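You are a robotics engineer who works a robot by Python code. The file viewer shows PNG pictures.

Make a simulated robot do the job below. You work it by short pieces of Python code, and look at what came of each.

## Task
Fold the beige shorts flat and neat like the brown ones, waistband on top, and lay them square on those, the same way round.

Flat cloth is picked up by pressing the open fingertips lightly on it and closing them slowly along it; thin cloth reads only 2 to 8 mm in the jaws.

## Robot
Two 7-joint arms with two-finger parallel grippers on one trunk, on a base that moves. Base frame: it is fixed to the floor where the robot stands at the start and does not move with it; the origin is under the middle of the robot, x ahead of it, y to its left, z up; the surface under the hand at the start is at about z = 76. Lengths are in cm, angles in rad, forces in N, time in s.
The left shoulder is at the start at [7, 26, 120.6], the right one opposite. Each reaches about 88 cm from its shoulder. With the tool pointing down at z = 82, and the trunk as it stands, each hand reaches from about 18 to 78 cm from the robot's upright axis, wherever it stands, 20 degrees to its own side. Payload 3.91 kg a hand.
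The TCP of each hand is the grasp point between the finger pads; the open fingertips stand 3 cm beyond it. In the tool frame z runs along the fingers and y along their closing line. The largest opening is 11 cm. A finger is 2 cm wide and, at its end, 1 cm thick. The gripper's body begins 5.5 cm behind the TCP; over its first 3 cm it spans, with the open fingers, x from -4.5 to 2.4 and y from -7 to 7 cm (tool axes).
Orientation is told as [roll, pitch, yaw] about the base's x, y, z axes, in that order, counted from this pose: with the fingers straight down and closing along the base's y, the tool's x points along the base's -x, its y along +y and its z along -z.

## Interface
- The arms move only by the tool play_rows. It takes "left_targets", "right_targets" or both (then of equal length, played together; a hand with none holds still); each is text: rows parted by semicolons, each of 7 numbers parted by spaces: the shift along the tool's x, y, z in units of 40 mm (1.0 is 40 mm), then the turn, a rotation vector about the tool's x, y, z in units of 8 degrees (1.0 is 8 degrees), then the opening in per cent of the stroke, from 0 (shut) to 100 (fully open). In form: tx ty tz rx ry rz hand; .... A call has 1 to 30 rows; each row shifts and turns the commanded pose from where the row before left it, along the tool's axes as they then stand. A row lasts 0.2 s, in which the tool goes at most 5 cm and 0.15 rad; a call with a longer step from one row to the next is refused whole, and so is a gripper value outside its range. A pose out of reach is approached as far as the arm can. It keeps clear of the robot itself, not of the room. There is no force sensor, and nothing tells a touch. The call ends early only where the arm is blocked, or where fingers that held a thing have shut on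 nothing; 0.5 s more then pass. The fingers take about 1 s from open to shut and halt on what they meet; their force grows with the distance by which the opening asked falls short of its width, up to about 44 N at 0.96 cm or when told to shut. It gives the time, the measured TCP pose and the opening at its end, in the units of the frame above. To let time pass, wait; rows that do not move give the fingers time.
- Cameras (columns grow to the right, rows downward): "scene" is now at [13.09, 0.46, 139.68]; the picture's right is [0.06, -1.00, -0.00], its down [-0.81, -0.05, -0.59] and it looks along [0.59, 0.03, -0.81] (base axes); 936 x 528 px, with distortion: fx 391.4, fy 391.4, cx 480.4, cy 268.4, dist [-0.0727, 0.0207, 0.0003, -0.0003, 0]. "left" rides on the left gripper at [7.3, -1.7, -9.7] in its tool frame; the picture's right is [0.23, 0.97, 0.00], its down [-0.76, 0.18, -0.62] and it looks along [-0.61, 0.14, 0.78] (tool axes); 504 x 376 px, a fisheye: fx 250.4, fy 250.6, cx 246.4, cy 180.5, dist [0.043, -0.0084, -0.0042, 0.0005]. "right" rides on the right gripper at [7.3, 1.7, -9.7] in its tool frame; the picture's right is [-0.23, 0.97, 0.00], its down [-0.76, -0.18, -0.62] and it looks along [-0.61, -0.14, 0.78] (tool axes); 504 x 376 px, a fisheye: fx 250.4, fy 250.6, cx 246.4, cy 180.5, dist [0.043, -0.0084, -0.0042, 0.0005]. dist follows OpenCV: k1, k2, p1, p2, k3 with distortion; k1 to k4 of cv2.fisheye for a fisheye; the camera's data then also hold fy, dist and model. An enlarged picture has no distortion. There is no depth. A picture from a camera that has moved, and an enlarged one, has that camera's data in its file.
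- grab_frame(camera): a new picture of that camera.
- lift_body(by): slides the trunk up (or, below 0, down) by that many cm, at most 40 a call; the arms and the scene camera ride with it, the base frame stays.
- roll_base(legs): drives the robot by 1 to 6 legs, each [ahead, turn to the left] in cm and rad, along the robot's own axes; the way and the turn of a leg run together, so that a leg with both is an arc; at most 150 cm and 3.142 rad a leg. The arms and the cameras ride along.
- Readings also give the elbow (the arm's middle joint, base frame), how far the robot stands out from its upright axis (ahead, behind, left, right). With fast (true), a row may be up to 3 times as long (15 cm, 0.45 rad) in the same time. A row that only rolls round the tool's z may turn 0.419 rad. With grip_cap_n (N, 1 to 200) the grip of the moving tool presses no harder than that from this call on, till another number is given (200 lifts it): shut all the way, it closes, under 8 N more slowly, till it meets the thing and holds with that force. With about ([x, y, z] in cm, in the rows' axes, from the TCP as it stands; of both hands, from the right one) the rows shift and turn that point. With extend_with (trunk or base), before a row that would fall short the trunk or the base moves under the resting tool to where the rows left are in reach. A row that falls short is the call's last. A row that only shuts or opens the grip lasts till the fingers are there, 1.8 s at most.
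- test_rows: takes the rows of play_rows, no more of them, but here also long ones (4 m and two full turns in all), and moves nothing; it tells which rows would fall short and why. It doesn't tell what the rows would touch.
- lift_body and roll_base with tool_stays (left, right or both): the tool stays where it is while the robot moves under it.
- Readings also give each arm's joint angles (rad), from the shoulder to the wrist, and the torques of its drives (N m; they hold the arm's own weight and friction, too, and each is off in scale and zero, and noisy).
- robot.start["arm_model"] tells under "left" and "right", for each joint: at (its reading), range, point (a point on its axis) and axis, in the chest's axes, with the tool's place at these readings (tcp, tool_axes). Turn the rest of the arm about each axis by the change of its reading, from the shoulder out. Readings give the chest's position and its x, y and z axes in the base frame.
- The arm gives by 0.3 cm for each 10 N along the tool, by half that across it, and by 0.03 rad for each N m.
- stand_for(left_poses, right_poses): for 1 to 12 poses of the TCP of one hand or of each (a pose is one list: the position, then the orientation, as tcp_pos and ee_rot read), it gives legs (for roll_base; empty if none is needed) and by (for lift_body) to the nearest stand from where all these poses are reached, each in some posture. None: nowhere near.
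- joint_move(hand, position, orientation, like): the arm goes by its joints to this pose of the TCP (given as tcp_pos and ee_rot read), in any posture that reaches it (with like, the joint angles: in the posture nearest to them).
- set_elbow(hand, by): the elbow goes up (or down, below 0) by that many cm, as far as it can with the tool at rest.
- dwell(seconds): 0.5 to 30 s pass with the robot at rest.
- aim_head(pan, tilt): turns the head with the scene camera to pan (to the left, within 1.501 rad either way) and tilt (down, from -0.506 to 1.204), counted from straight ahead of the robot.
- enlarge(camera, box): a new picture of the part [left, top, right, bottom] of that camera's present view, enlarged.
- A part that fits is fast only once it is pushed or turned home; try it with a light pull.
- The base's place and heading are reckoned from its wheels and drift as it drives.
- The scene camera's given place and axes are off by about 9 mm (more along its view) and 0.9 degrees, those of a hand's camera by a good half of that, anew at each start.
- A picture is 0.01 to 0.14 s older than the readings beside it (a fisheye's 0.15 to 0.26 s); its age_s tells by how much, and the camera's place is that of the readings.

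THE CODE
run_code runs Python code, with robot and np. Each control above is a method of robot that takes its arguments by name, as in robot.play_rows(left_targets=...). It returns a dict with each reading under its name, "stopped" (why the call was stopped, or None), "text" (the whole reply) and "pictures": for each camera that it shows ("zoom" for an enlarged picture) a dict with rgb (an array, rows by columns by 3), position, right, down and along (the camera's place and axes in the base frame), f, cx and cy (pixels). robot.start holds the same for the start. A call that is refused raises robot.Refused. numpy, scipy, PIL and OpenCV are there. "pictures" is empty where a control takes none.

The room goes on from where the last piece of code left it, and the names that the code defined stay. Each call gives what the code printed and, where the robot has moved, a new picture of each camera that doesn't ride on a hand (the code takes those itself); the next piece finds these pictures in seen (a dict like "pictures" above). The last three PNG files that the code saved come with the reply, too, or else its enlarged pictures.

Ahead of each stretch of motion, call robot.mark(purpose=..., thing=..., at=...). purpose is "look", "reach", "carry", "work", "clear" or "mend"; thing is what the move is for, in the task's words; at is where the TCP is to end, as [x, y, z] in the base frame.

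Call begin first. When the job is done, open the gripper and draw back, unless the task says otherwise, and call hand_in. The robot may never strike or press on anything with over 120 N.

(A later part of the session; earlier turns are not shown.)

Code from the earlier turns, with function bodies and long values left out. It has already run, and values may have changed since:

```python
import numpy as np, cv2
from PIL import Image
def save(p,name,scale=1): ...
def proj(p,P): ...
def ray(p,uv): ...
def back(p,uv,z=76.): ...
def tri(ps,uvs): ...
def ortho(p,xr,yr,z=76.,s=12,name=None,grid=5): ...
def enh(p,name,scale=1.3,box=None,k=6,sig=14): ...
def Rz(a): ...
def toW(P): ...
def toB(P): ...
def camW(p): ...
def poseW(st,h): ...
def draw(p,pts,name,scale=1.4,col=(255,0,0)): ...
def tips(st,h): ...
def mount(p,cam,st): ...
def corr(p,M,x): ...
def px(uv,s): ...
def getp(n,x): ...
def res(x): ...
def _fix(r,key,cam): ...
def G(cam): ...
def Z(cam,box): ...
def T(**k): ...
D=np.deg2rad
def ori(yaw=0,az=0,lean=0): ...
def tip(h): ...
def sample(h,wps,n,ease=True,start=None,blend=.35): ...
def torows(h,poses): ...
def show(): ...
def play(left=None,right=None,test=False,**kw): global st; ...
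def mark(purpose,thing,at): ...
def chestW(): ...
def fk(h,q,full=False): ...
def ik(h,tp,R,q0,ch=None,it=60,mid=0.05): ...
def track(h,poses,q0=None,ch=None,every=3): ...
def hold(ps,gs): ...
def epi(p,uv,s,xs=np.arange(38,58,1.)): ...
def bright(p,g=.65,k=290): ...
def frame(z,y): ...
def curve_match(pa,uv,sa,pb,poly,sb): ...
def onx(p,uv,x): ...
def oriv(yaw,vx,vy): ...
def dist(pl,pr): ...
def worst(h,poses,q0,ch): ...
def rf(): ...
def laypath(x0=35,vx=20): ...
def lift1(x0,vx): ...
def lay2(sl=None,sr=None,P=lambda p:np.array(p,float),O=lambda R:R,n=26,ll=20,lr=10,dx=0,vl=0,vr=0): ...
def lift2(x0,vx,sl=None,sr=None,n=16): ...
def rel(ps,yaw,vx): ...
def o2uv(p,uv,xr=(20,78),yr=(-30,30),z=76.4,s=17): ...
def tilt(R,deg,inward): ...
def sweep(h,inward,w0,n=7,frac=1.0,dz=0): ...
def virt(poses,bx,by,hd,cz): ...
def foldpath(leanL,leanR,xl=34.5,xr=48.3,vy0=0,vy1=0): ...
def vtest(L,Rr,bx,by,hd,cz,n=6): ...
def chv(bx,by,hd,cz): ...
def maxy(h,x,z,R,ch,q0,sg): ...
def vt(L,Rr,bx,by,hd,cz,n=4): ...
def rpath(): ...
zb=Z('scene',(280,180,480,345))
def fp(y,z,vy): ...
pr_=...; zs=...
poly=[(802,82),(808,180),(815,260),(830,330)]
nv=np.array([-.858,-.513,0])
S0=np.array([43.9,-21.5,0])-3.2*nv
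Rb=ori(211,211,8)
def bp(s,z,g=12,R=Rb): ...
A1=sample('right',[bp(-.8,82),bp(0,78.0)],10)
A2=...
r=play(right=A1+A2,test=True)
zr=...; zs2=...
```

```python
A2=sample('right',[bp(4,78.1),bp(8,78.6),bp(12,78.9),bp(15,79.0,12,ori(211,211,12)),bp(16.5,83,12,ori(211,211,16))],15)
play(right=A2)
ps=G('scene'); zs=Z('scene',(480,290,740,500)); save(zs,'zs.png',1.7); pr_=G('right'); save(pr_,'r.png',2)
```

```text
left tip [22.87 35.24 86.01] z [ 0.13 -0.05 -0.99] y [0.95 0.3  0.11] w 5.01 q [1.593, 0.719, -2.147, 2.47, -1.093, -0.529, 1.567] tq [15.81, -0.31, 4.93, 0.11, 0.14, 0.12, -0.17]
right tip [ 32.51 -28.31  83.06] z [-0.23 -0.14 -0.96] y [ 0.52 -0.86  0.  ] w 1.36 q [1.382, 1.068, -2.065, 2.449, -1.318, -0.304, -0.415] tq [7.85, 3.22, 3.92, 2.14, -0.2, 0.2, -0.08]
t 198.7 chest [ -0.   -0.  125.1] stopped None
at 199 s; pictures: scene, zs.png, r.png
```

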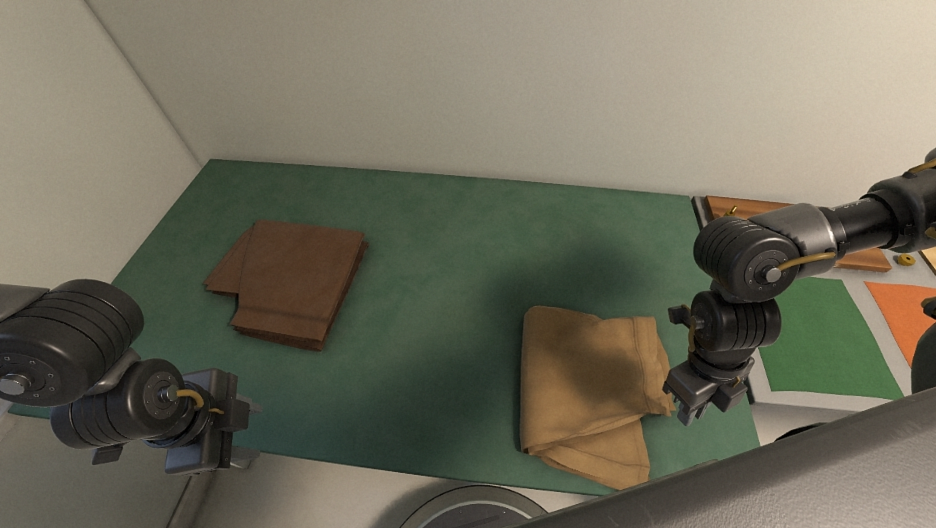

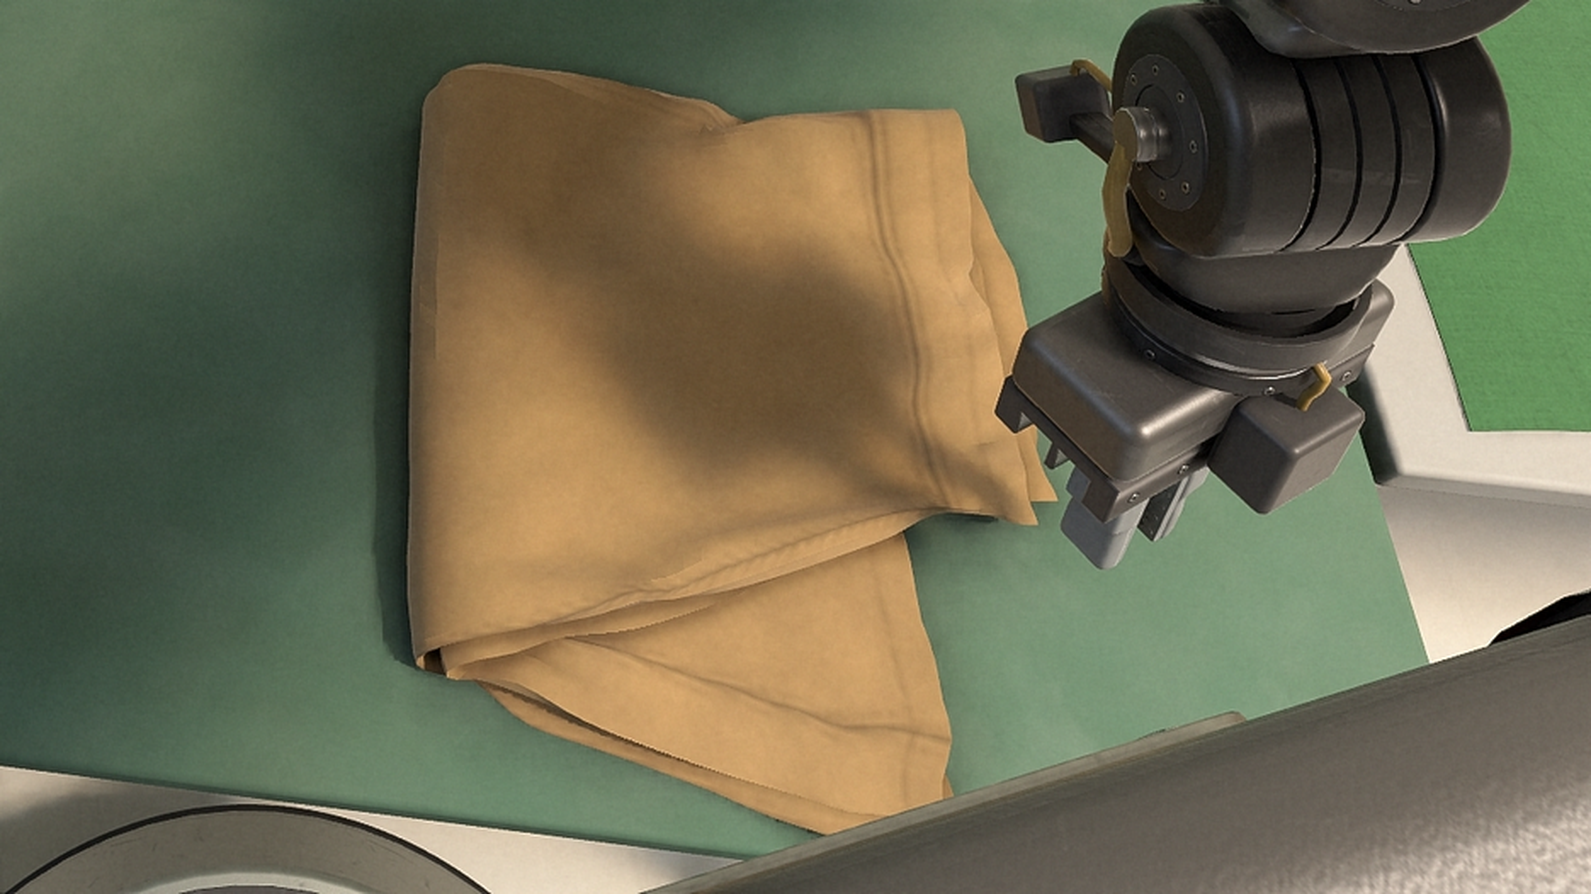

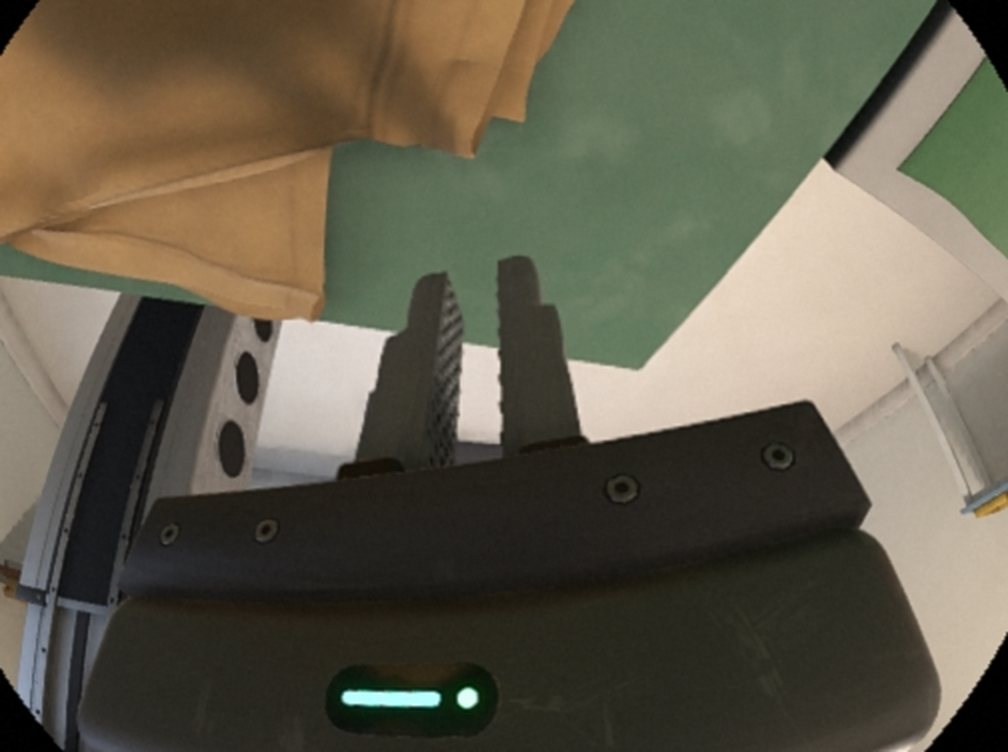

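```python
a=ortho(zs,(18,58),(-36,4),z=78.2,s=20,grid=5)
b=ortho(zb,(34,74),(28,68),z=78.3,s=20,grid=5)
Image.fromarray(np.hstack([np.rot90(a,-1),np.clip(b*1.5,0,255).astype(np.uint8)])).save('cmp.png')
zf=Z('scene',(505,400,585,475)); save(zf,'zf.png',1.4)
```

```text
at 199 s; pictures: cmp.png, zf.png
```

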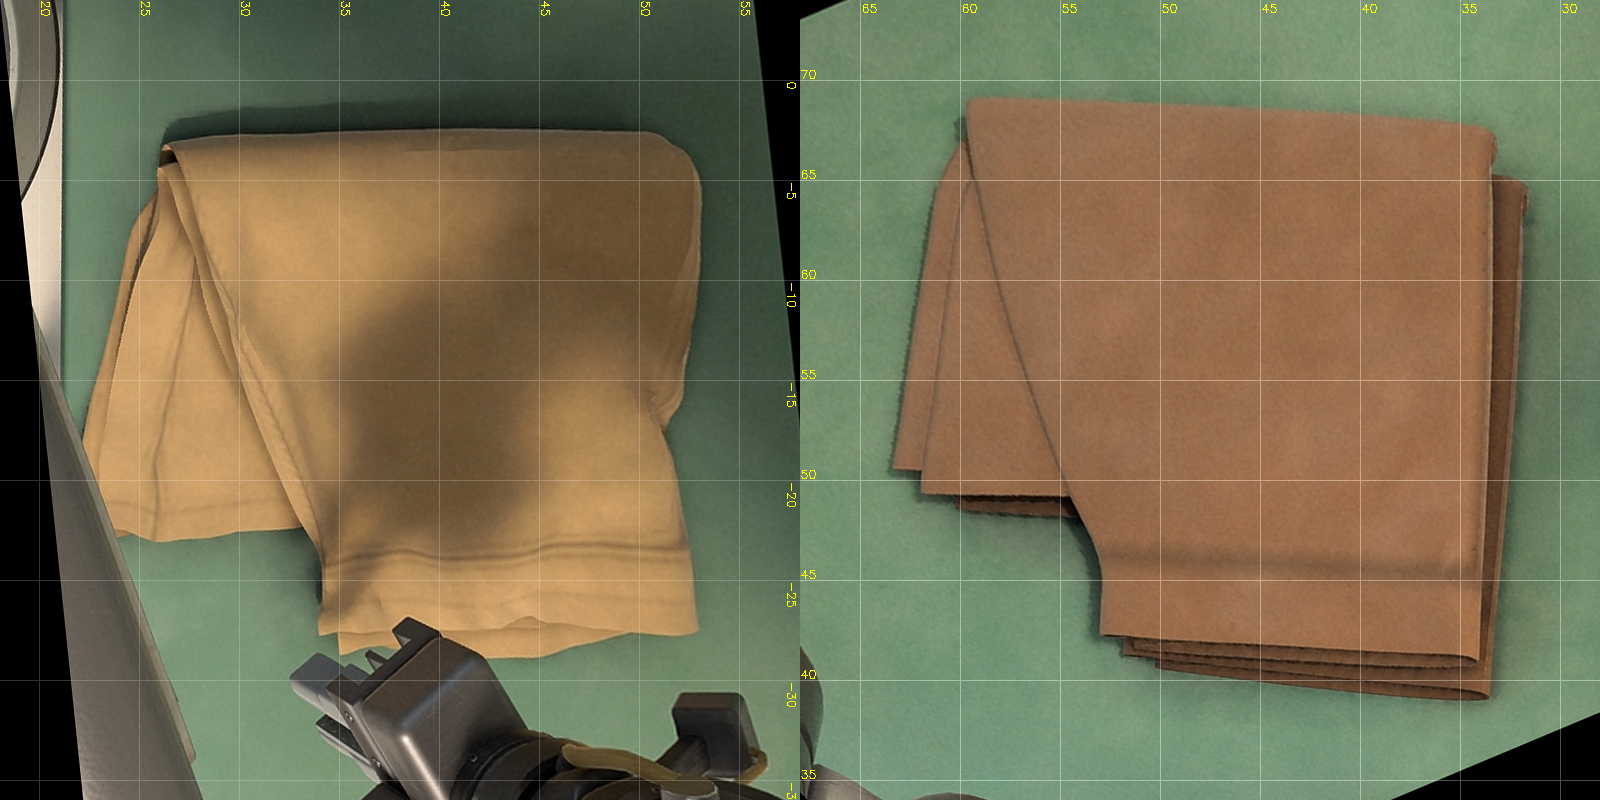

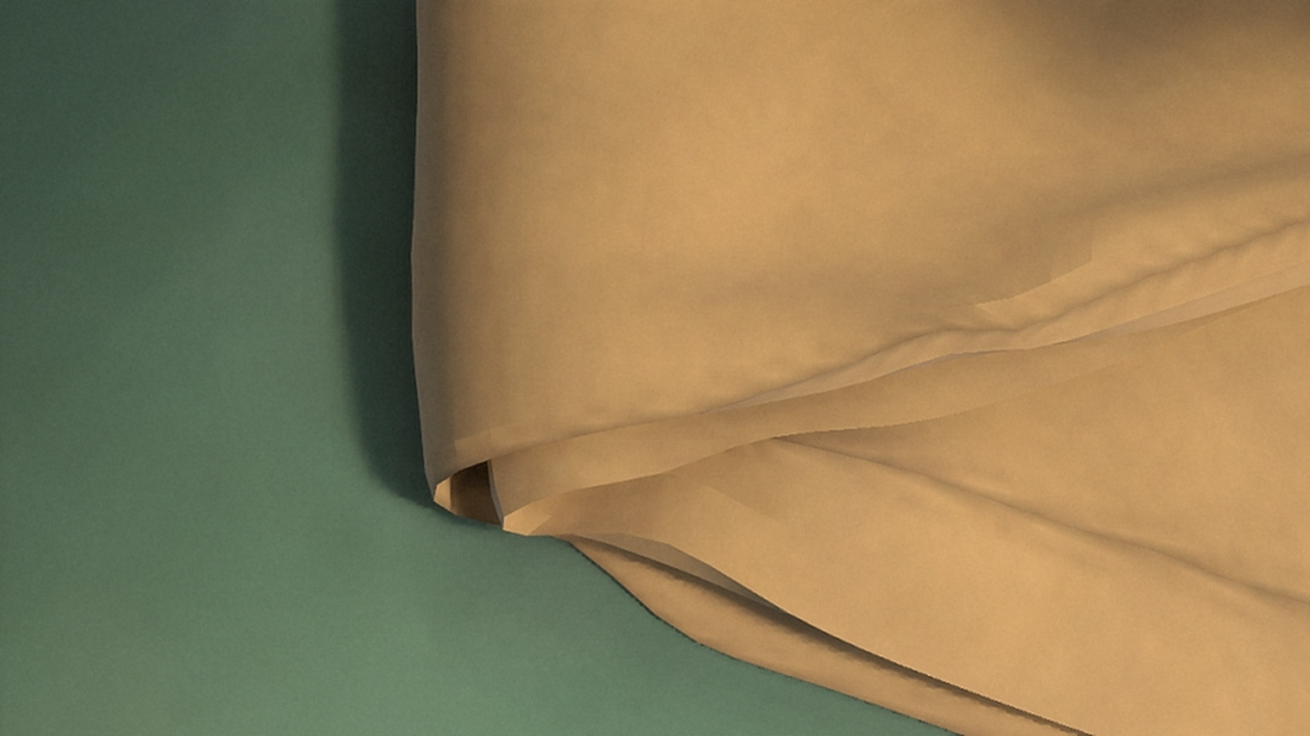

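```python
LB=20.4
def bar(C,phi,vy,g=0,L=None,vxl=5,vxr=0):
    L=LB if L is None else L; e=np.array([np.cos(D(phi)),np.sin(D(phi)),0]); C=np.array(C,float)
    return (C-L/2*e,Rz(D(phi))@oriv(-180,vxl,vy),g),(C+L/2*e,Rz(D(phi))@oriv(180,vxr,vy),g)
def bars(lst): 
    b=[bar(*a) for a in lst]; return [x[0] for x in b],[x[1] for x in b]
def rel(C,frm,to):
    p=Rz(D(to[2]-frm[2]))@(np.array([C[0]-frm[0],C[1]-frm[1],0.]))+[to[0],to[1],C[2]]; return p
def plan(stand,cz,vy0=20,zc=105):
    here=(0,0,20.1); C0=(42.3,48.2,zc); Cc=rel(C0,stand,here); ph=-93.5-(stand[2]-20.1)
    pre=[((38.8,-4.2,84),.5,-9),((38.8,-4.2,76.7),.5,-9),((38.8,-6.6,77),.5,-22),((40,-3,84),-8,-15),((42,5,93),-35,0),((43,13,100),-65,vy0*.7),(Cc,ph,vy0)]
    L,Rr=bars(pre)
    L2,R2=bars([((42.3,48.2,101),-93.5,vy0),((50,47.7,93),-93.5,vy0*.6),((57,47.3,86),-93.5,vy0*.2),((63.8,46.9,79.7),-93.5,-5),((64.5,46.9,87),-93.5,0)])
    L=virt(L,0,0,20.1,125.15)+virt(L2,*stand,cz); Rr=virt(Rr,0,0,20.1,125.15)+virt(R2,*stand,cz)
    L=sample('left',[L[0]],4,ease=False)+L[1:]; Rr=sample('right',[Rr[0]],4,ease=False)+Rr[1:]
    return robot.test_rows(left_targets=torows('left',L)[0],right_targets=torows('right',Rr)[0])['text'],Cc.round(1),round(ph)
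for stand in [(12,18,28),(10,22,22),(9,28,15),(8,36,8)]:
    print(stand,plan(stand,125.15))
```

```text
(12, 18, 28) ('left hand would fall short: row 14 (row 14: joint 3 at its end (1 is at the shoulder); short by 0.5 cm and 0.017 rad; another posture of the arm reaches the last pose; with extend_with the robot looks for a place from which the rows are in reach)', array([ 34.2,  25.7, 105. ]), -101)
(10, 22, 22) ('every row is in reach', array([ 33.2,  25.1, 105. ]), -95)
(9, 28, 15) ('left hand would fall short: row 10, 11 (row 10: joint 3, 4 at its end (1 is at the shoulder); short by 2.5 cm and 0.07 rad; another posture of the arm reaches the last pose; with extend_with the robot looks for a place from which the rows are in reach)', array([ 31.4,  23.1, 105. ]), -88)
(8, 36, 8) ('left hand would fall short: row 10, 11 (row 10: joint 4 at its end (1 is at the shoulder); short by 5.1 cm and 0.122 rad; another posture of the arm reaches the last pose; with extend_with the robot looks for a place from which the rows are in reach)', array([ 31. ,  19.1, 105. ]), -81)
at 199 s; pictures: scene
```

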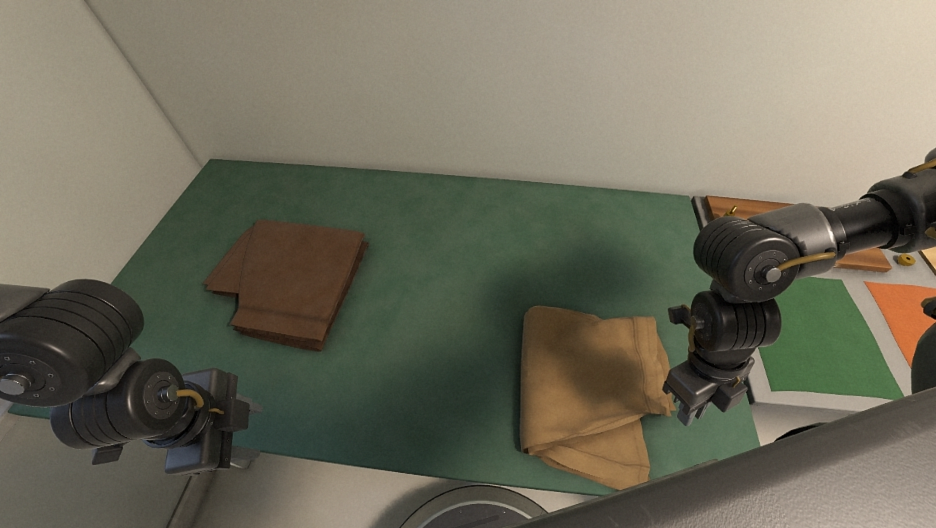

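```python
for stand in [(12,9,28),(12,10,32),(12,13,30),(12,14,26),(11,17,25),(11,18,27)]:
    t,C,ph=plan(stand,125.15); print(stand,C,ph,t[:330].replace('; with extend_with the robot looks for a place from which the rows are in reach',''))
```

```text
(12, 9, 28) [ 35.4  34.7 105. ] -101 left hand would fall short: row 14, 15 (row 14: joint 3 at its end (1 is at the shoulder); short by 2.6 cm and 0.052 rad; another posture of the arm reaches the last pose)
right hand would fall short: row 10, 11, 12 (row 10: the arm would meet the rob
(12, 10, 32) [ 37.5  31.1 105. ] -105 left hand would fall short: row 14, 15 (row 14: joint 3 at its end (1 is at the shoulder); short by 3.9 cm and 0.07 rad; another posture of the arm reaches the last pose)
right hand would fall short: row 10, 11 (row 10: the arm would meet the robot's 
(12, 13, 30) [ 35.9  29.5 105. ] -103 left hand would fall short: row 14, 15 (row 14: joint 3 at its end (1 is at the shoulder); short by 2.3 cm and 0.035 rad; another posture of the arm reaches the last pose)
right hand would fall short: row 10, 11 (row 10: the arm would meet the robot's
(12, 14, 26) [ 33.7  30.9 105. ] -99 left hand would fall short: row 14 (row 14: joint 3 at its end (1 is at the shoulder); short by 0.6 cm and 0.017 rad; another posture of the arm reaches the last pose)
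right hand would fall short: row 10, 11 (row 10: the arm would meet the robot's bod
(11, 17, 25) [ 33.9  28.4 105. ] -98 left hand would fall short: row 14 (row 14: joint 3 at its end (1 is at the shoulder); short by 0.4 cm and 0.0 rad; another posture of the arm reaches the last pose)
right hand would fall short: row 11 (row 11: the arm would meet the robot's body; sho
(11, 18, 27) [ 34.7  26.2 105. ] -100 left hand would fall short: row 14 (row 14: joint 3 at its end (1 is at the shoulder); short by 0.9 cm and 0.017 rad; another posture of the arm reaches the last pose)
at 199 s; pictures: scene
```

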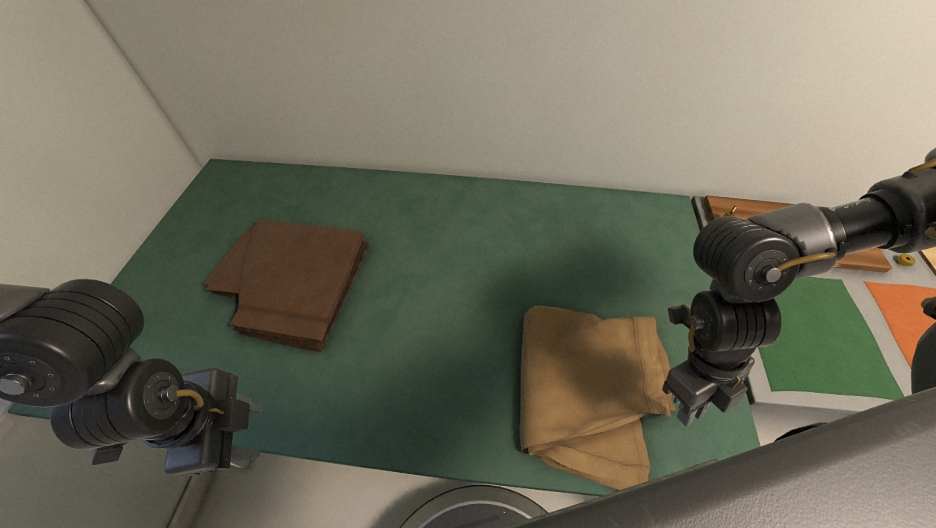

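```python
for stand in [(10,24,20),(11,24,23),(9,22,24),(11,25,21)]:
    t,C,ph=plan(stand,125.15); print(stand,C,ph,t[:330].replace('; with extend_with the robot looks for a place from which the rows are in reach',''))
Rl_=oriv(-179.5,3,-9); Rr_=oriv(180.5,0,-9)
L=sample('left',[((29,14,86),oriv(-135,2,-8),52),((28.8,-3.4,83),Rl_,55)],15)
Rg=sample('right',[((44,-17,85),oriv(193,-5,-8),40),((49,-3.2,83),Rr_,55)],15)
r=play(L,Rg,test=True)
if 'every row' in r['text']:
    mark('reach','folded beige shorts',(49,-3.8,79.7))
    play(L,Rg)
    ps=G('scene'); pl_=G('left'); pr_=G('right'); save(pl_,'l.png',2); save(pr_,'r.png',2); zs=Z('scene',(440,270,700,500)); save(zs,'zs.png',1.6)
```

```text
(10, 24, 20) [ 32.3  24.3 105. ] -93 every row is in reach
(11, 24, 23) [ 32.5  22.6 105. ] -96 every row is in reach
(9, 22, 24) [ 35.   23.9 105. ] -97 left hand would fall short: row 14 (row 14: joint 3 at its end (1 is at the shoulder); short by 0.7 cm and 0.017 rad; another posture of the arm reaches the last pose)
(11, 25, 21) [ 31.7  22.7 105. ] -94 every row is in reach
left rows 15 max step [3.507 0.155]
right rows 15 max step [2.583 0.057]
every row is in reach
Traceback (most recent call last):
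  File "code114", line 10, in <module>
    play(L,Rg)
    ~~~~^^^^^^
  File "code14", line 51, in play
    st=robot.play_rows(**a,**kw)
Refused: row 4 steps farther than a row can; nothing moved
at 199 s; pictures: scene
```

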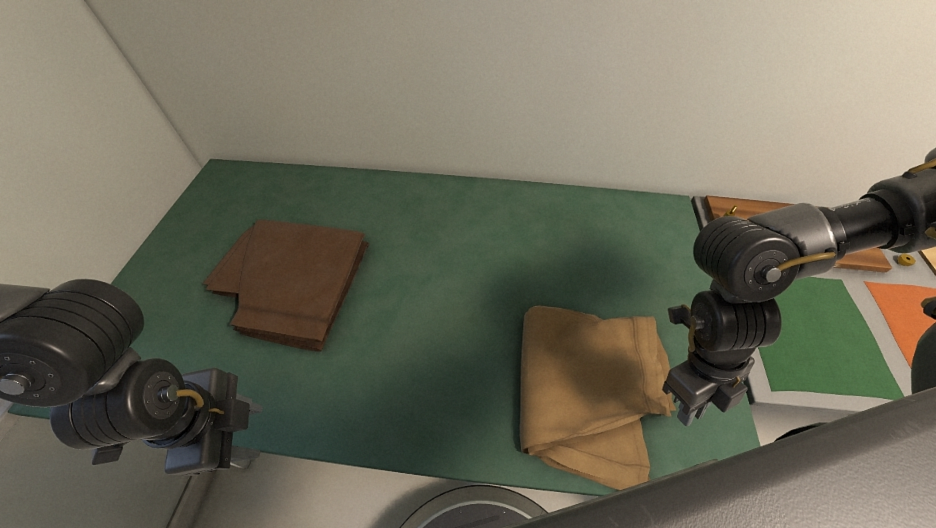

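```python
L=sample('left',[((29,14,86),oriv(-135,2,-8),52),((28.8,-3.4,83),Rl_,55)],17)
Rg=sample('right',[((44,-17,85),oriv(193,-5,-8),40),((49,-3.2,83),Rr_,55)],17)
r=play(L,Rg,test=True)
if 'every row' in r['text']:
    play(L,Rg)
    ps=G('scene'); pl_=G('left'); pr_=G('right'); save(pl_,'l.png',2); save(pr_,'r.png',2); zs=Z('scene',(440,270,700,500)); save(zs,'zs.png',1.6)
```

```text
left rows 17 max step [3.007 0.133]
right rows 17 max step [2.215 0.049]
every row is in reach
left tip [28.76 -3.44 82.97] z [ 0.05 -0.15 -0.99] y [ 0.01 -0.99  0.15] w 5.91 q [1.421, -0.391, -1.948, 1.847, -1.166, -0.314, 0.288] tq [15.11, -3.0, 6.99, -0.34, 0.28, -0.03, -0.16]
right tip [49.02 -3.3  83.  ] z [ 0.   -0.15 -0.99] y [ 0.01 -0.99  0.15] w 6.17 q [1.564, 0.335, -2.066, 1.843, -1.243, -0.098, 0.265] tq [14.26, 0.81, 6.86, -0.33, -0.34, -0.03, -0.08]
t 202.7 chest [ -0.   -0.1 125.1] stopped None
at 203 s; pictures: scene, l.png, r.png, zs.png
```

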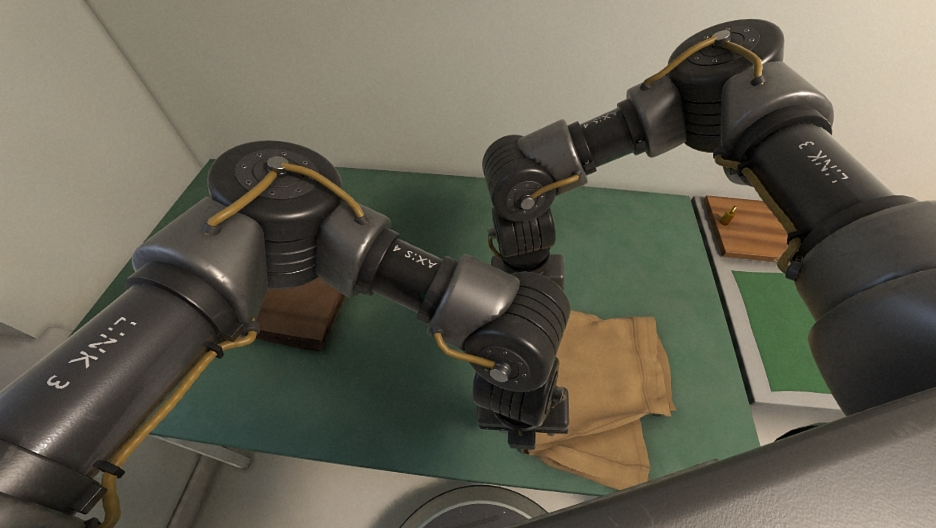

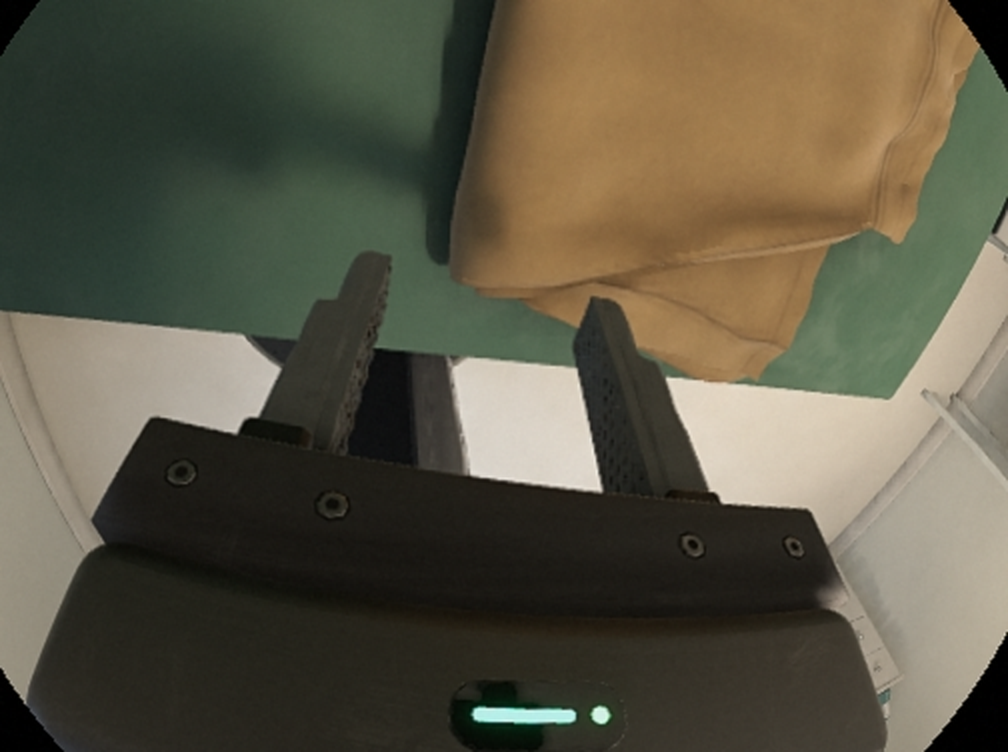

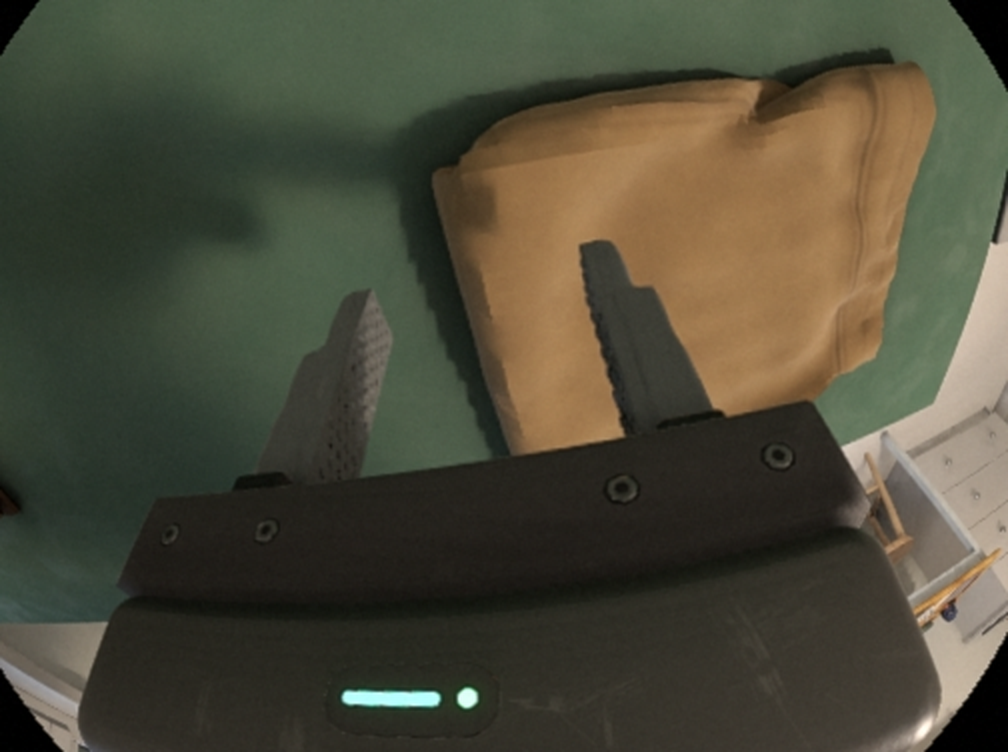

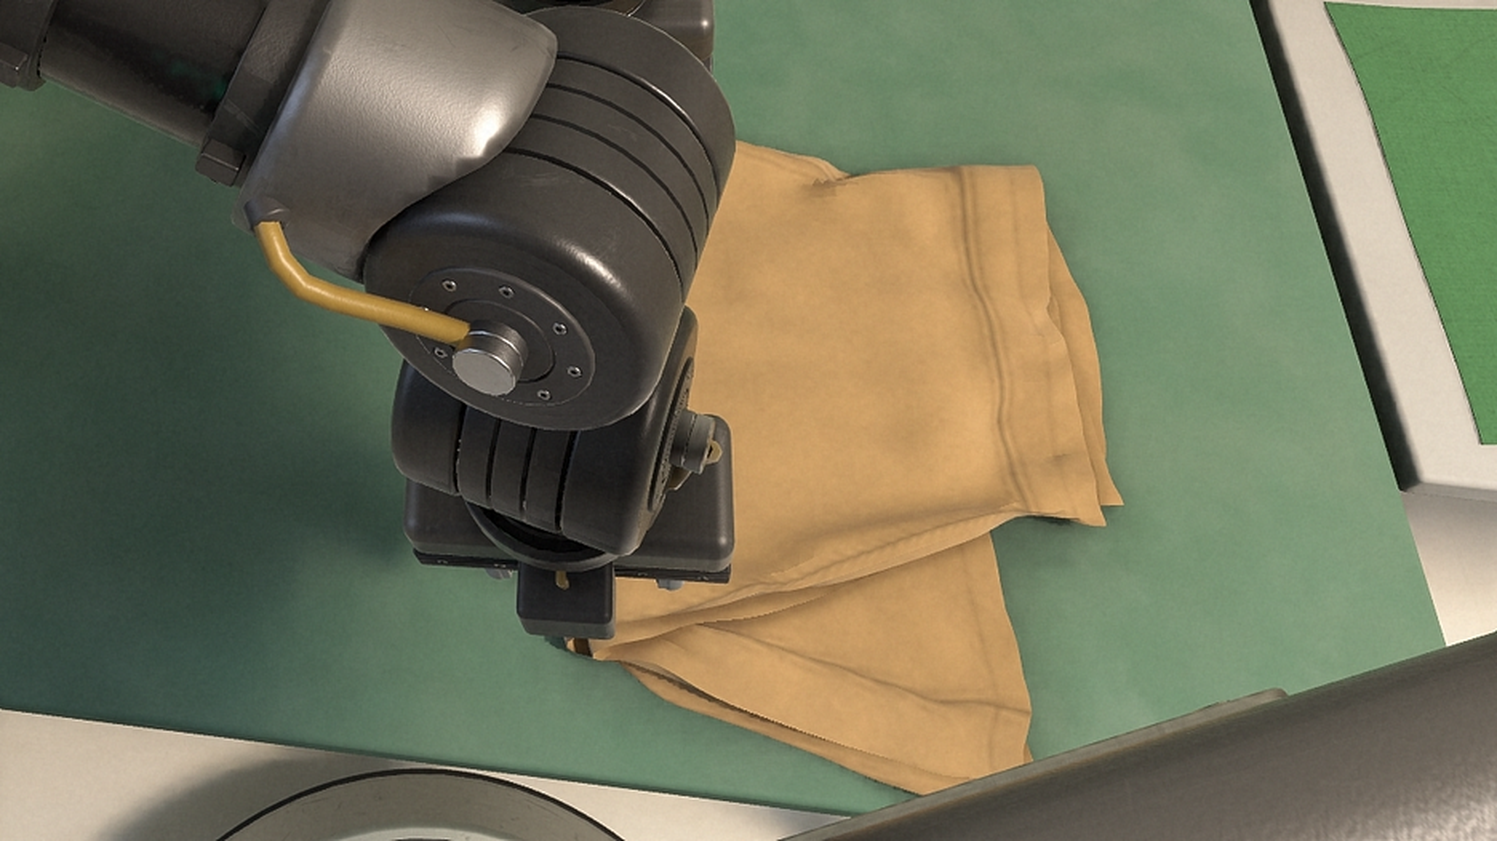

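```python
a=ortho(pl_,(20,40),(-14,6),z=78.0,s=35,grid=2); b=ortho(pr_,(38,58),(-14,6),z=78.3,s=35,grid=2)
Image.fromarray(np.hstack([a,b])).save('o.png')
print(tri([pl_,zf],[px((452,277),2),px((433,495),1.4)]),tri([pl_,zf],[px((482,294),2),px((503,525),1.4)]),tri([pl_,zf],[px((598,283),2),px((775,438),1.4)]))
```

```text
(array([26.567, -3.33 , 76.915]), [0.0, 0.0]) (array([26.164, -4.561, 77.365]), [0.1, 0.1]) (array([27.852, -8.987, 78.266]), [0.19, 0.19])
at 203 s; pictures: o.png
```

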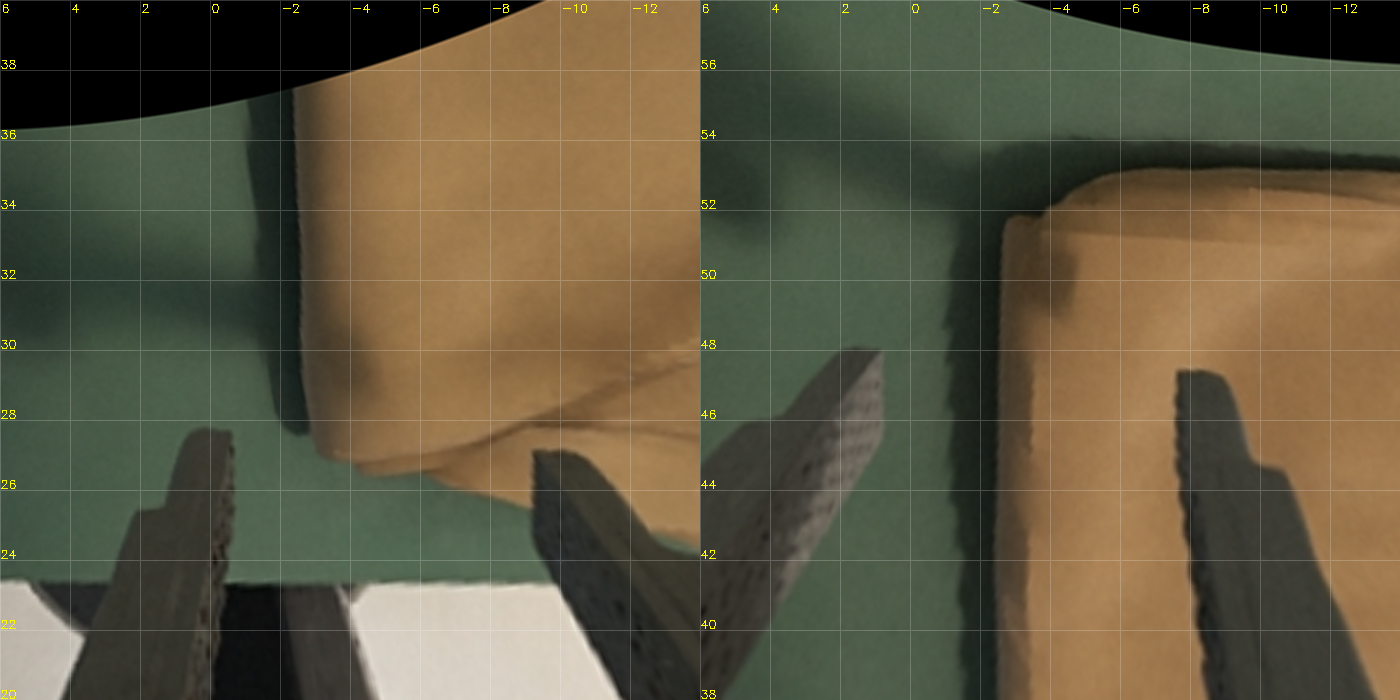

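```python
Rl_=oriv(-179.5,2,-9); Rr_=oriv(180.5,0,-9)
L=sample('left',[((29.1,-4.2,79.5),Rl_,55),((29.1,-4.3,76.7),Rl_,55,4.5)],7)
Rg=sample('right',[((49.3,-4.1,79.5),Rr_,55),((49.3,-4.15,76.72),Rr_,55,4.5)],7)
r=play(L,Rg,test=True)
if 'every row' in r['text']:
    play(L,Rg)
    zl=Z('left',(130,50,370,260)); save(zl,'zl.png',1.8); zr=Z('right',(130,50,370,260)); save(zr,'zr.png',1.8)
```

```text
left rows 7 max step [1.55  0.009]
right rows 7 max step [1.556 0.002]
every row is in reach
left tip [29.14 -4.28 76.76] z [ 0.04 -0.16 -0.99] y [ 0.   -0.99  0.16] w 5.91 q [1.208, -0.356, -1.965, 1.663, -1.168, -0.414, 0.063] tq [14.3, -4.62, 6.82, -0.22, 0.34, 0.03, -0.26]
right tip [49.32 -4.2  76.75] z [-0.01 -0.16 -0.99] y [ 0.01 -0.99  0.16] w 6.17 q [1.443, 0.33, -2.115, 1.71, -1.162, -0.166, 0.157] tq [14.41, 1.34, 6.08, 0.32, -0.54, -0.08, 0.01]
t 204.5 chest [ -0.   -0.1 125. ] stopped None
at 205 s; pictures: scene, zl.png, zr.png
```

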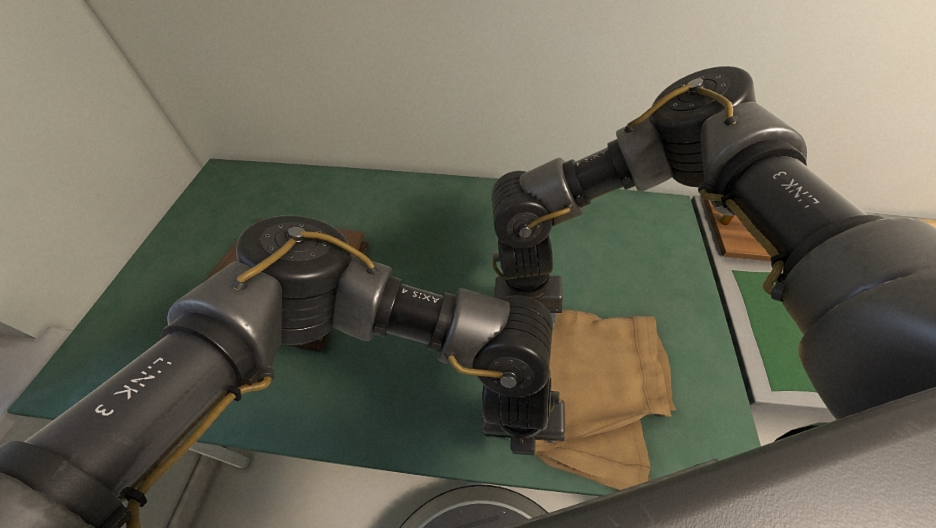

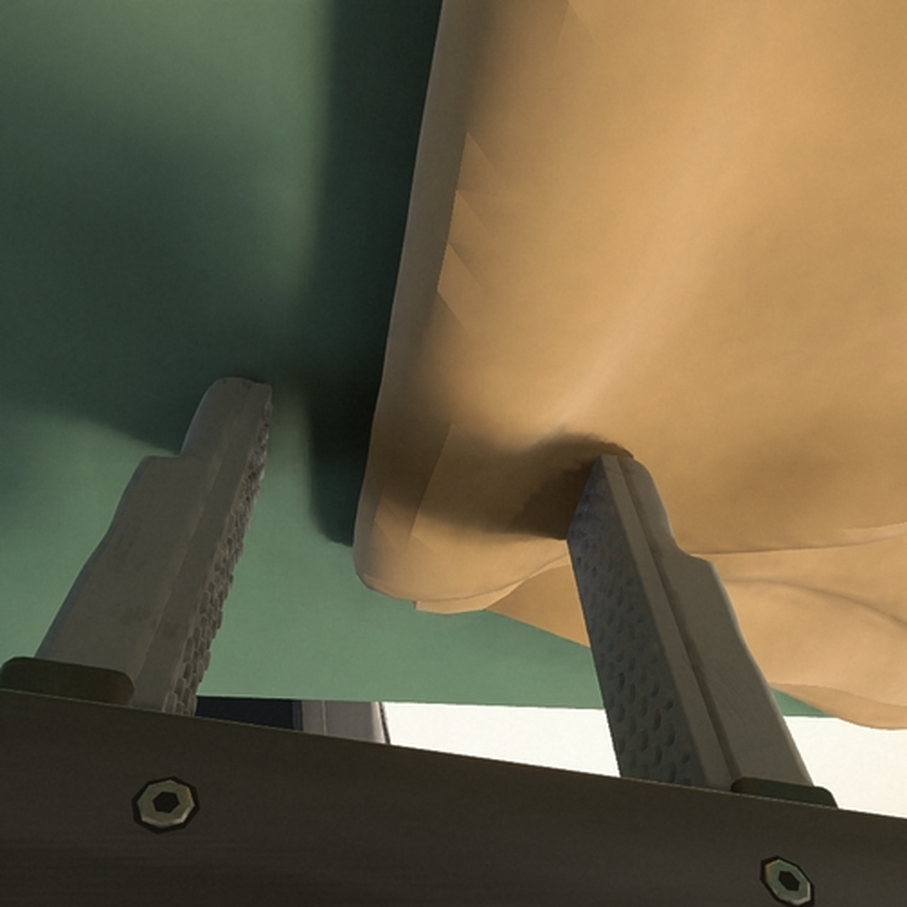

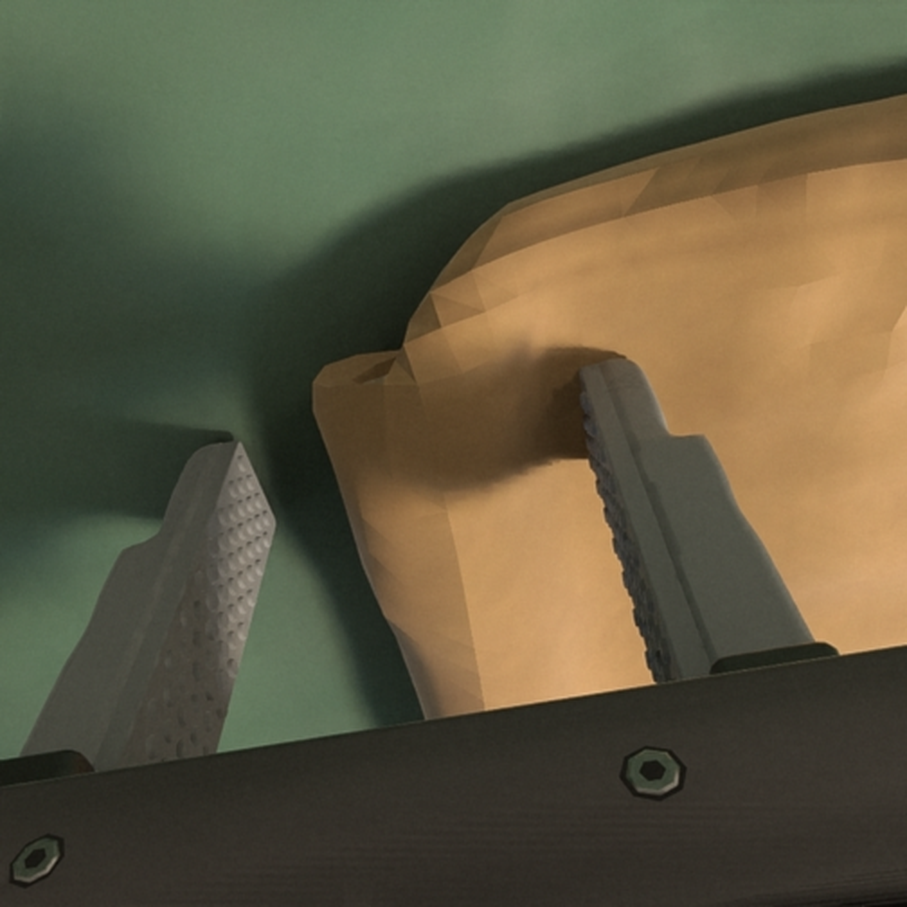

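```python
def scoop(h,w0,yaw,vx,n=11):
    p,R=tip(h); t0=D(9); Pi=p-(w0/2)*np.array([0,np.cos(t0),-np.sin(t0)])+[0,0,-.05]; out=[]
    for k in range(1,n+1):
        u=k/n; g=55*(1-u); w=max(w0*(1-u),1.1)
        t=min(D(21),max(t0,np.arcsin(min(1,.88/w))))
        out.append((Pi+(w/2)*np.array([0,np.cos(t),-np.sin(t)]),oriv(yaw,vx,-np.rad2deg(t)),g))
    return out+[out[-1]]*2
L=scoop('left',5.91,-179.5,2); Rg=scoop('right',6.17,180.5,0)
r=play(L,Rg,test=True)
if 'every row' in r['text']:
    mark('work','folded beige shorts',(49.3,-5.7,79.8))
    play(L,Rg)
    zl=Z('left',(130,50,370,260)); save(zl,'zl.png',1.8); zr=Z('right',(130,50,370,260)); save(zr,'zr.png',1.8); zs=Z('scene',(440,270,700,500)); save(zs,'zs.png',1.6)
```

```text
left rows 13 max step [0.269 0.057]
right rows 13 max step [0.28  0.055]
every row is in reach
left tip [29.15 -6.87 77.28] z [ 0.04 -0.37 -0.93] y [ 0.   -0.93  0.37] w 0.73 q [1.154, -0.236, -1.932, 1.723, -0.956, -0.468, -0.108] tq [13.6, -3.42, 3.04, 1.14, -0.74, 0.29, -0.05]
right tip [49.23 -6.65 77.18] z [ 0.01 -0.37 -0.93] y [ 0.01 -0.93  0.37] w 0.97 q [1.442, 0.211, -2.166, 1.62, -1.326, -0.086, 0.215] tq [12.93, 1.26, 4.52, 0.04, -0.18, 0.06, 0.0]
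t 208.5 chest [ -0.1  -0.  125. ] stopped None
at 209 s; pictures: scene, zl.png, zr.png, zs.png
```

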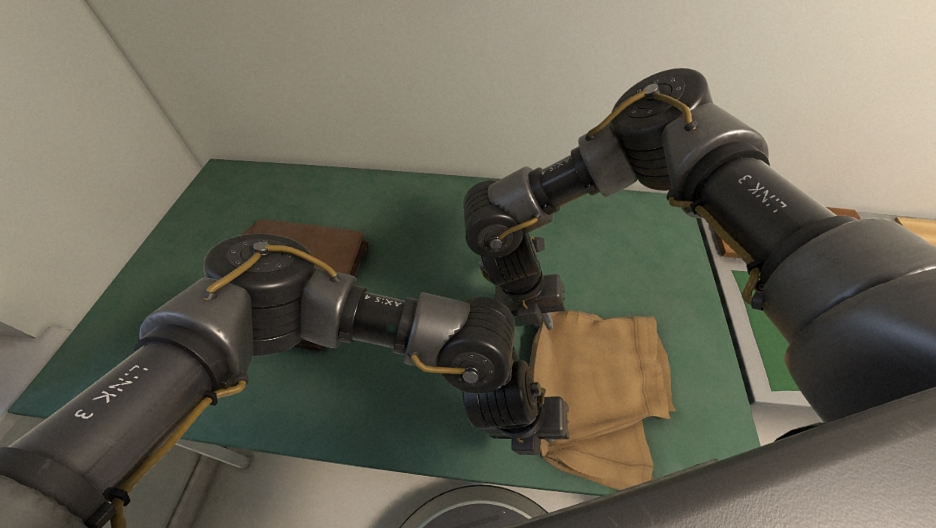

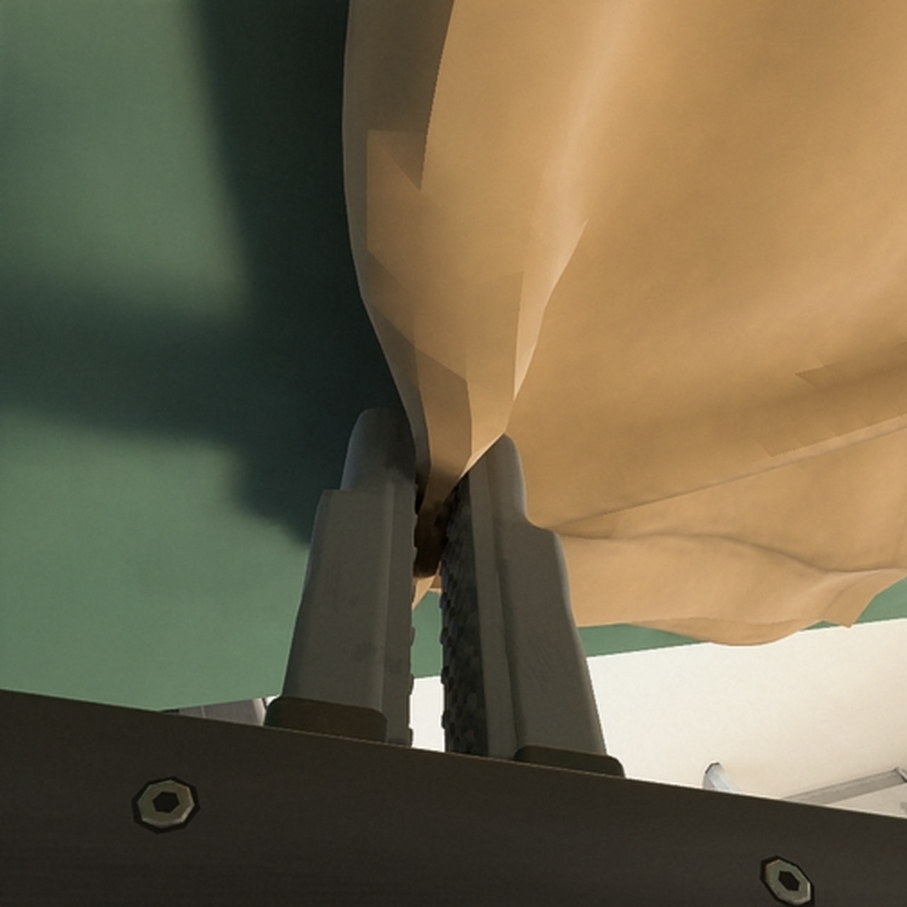

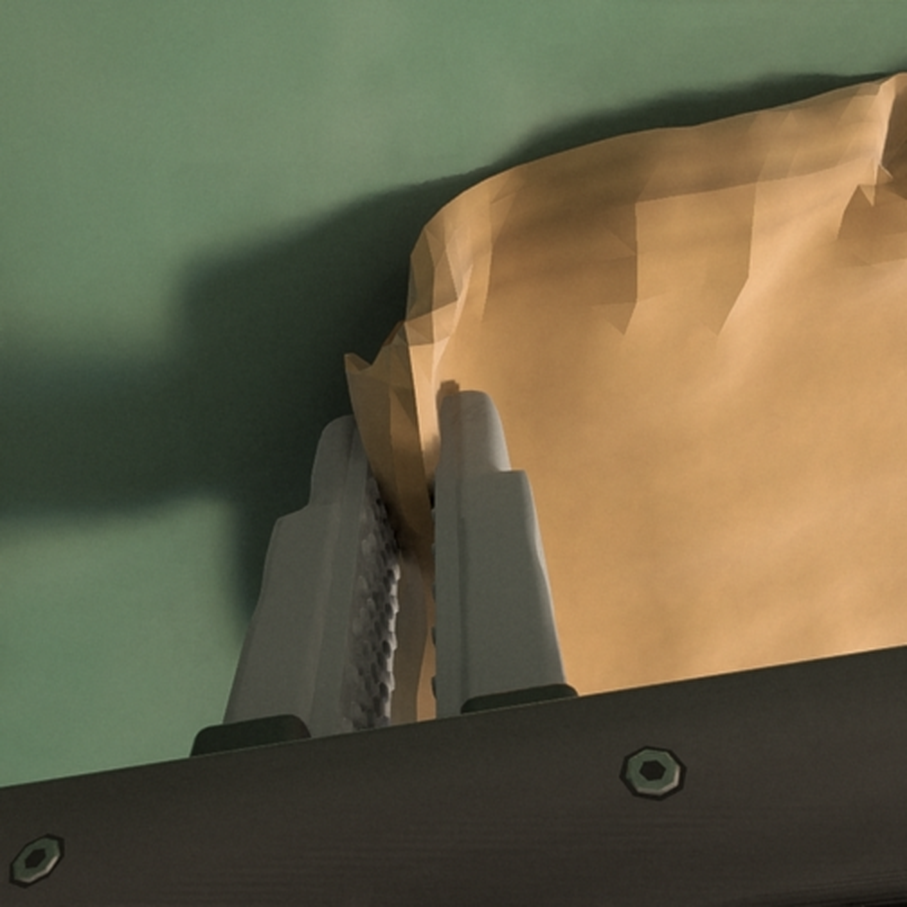

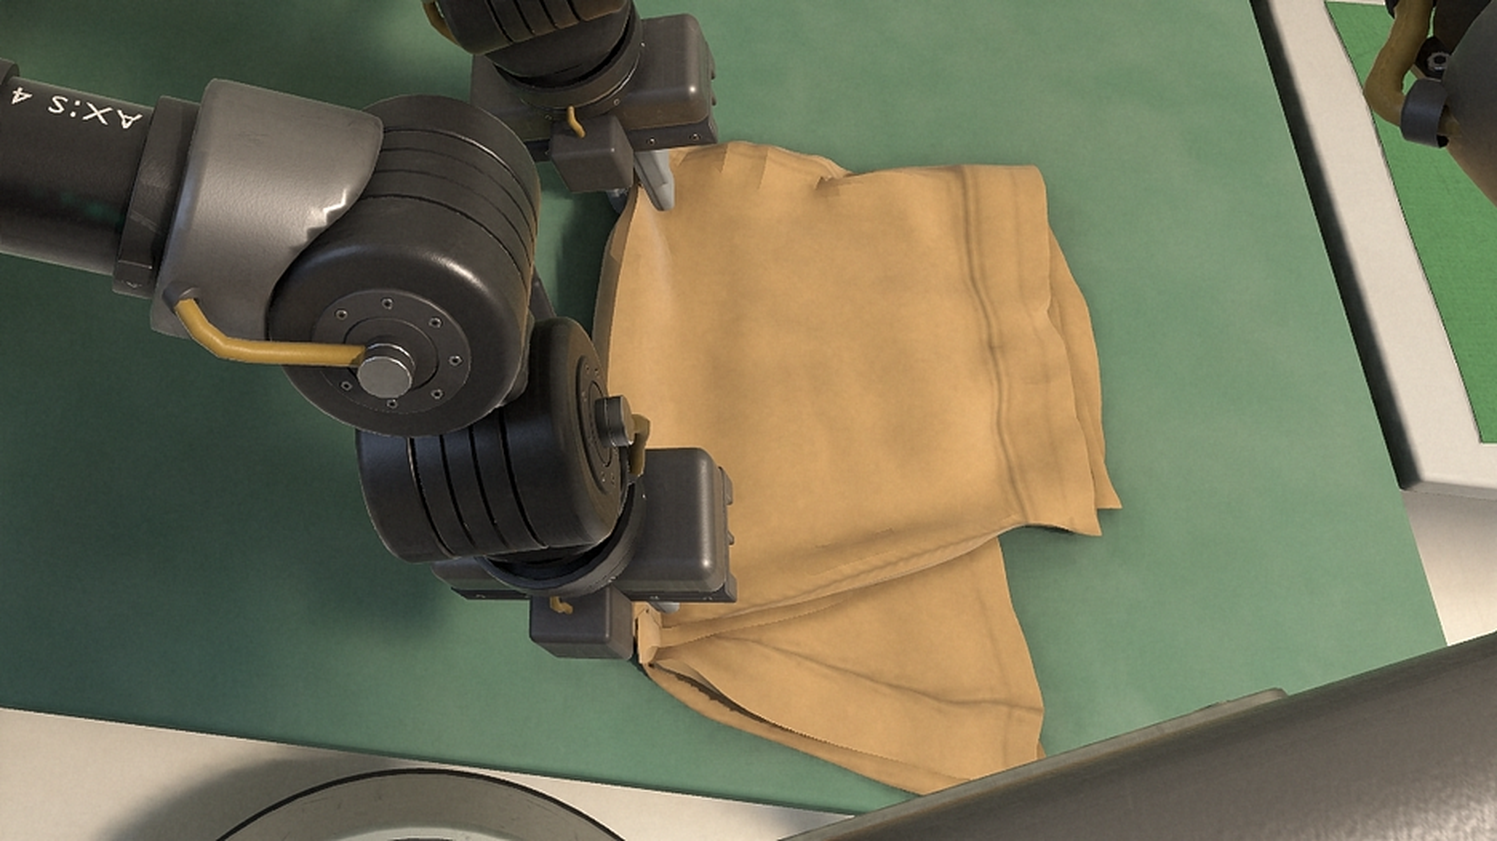

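```python
zf=Z('scene',(520,425,580,475)); save(zf,'zf.png',1.5)
zl=Z('left',(200,150,290,230)); save(zl,'zl.png',1.8)
```

```text
at 209 s; pictures: zf.png, zl.png
```

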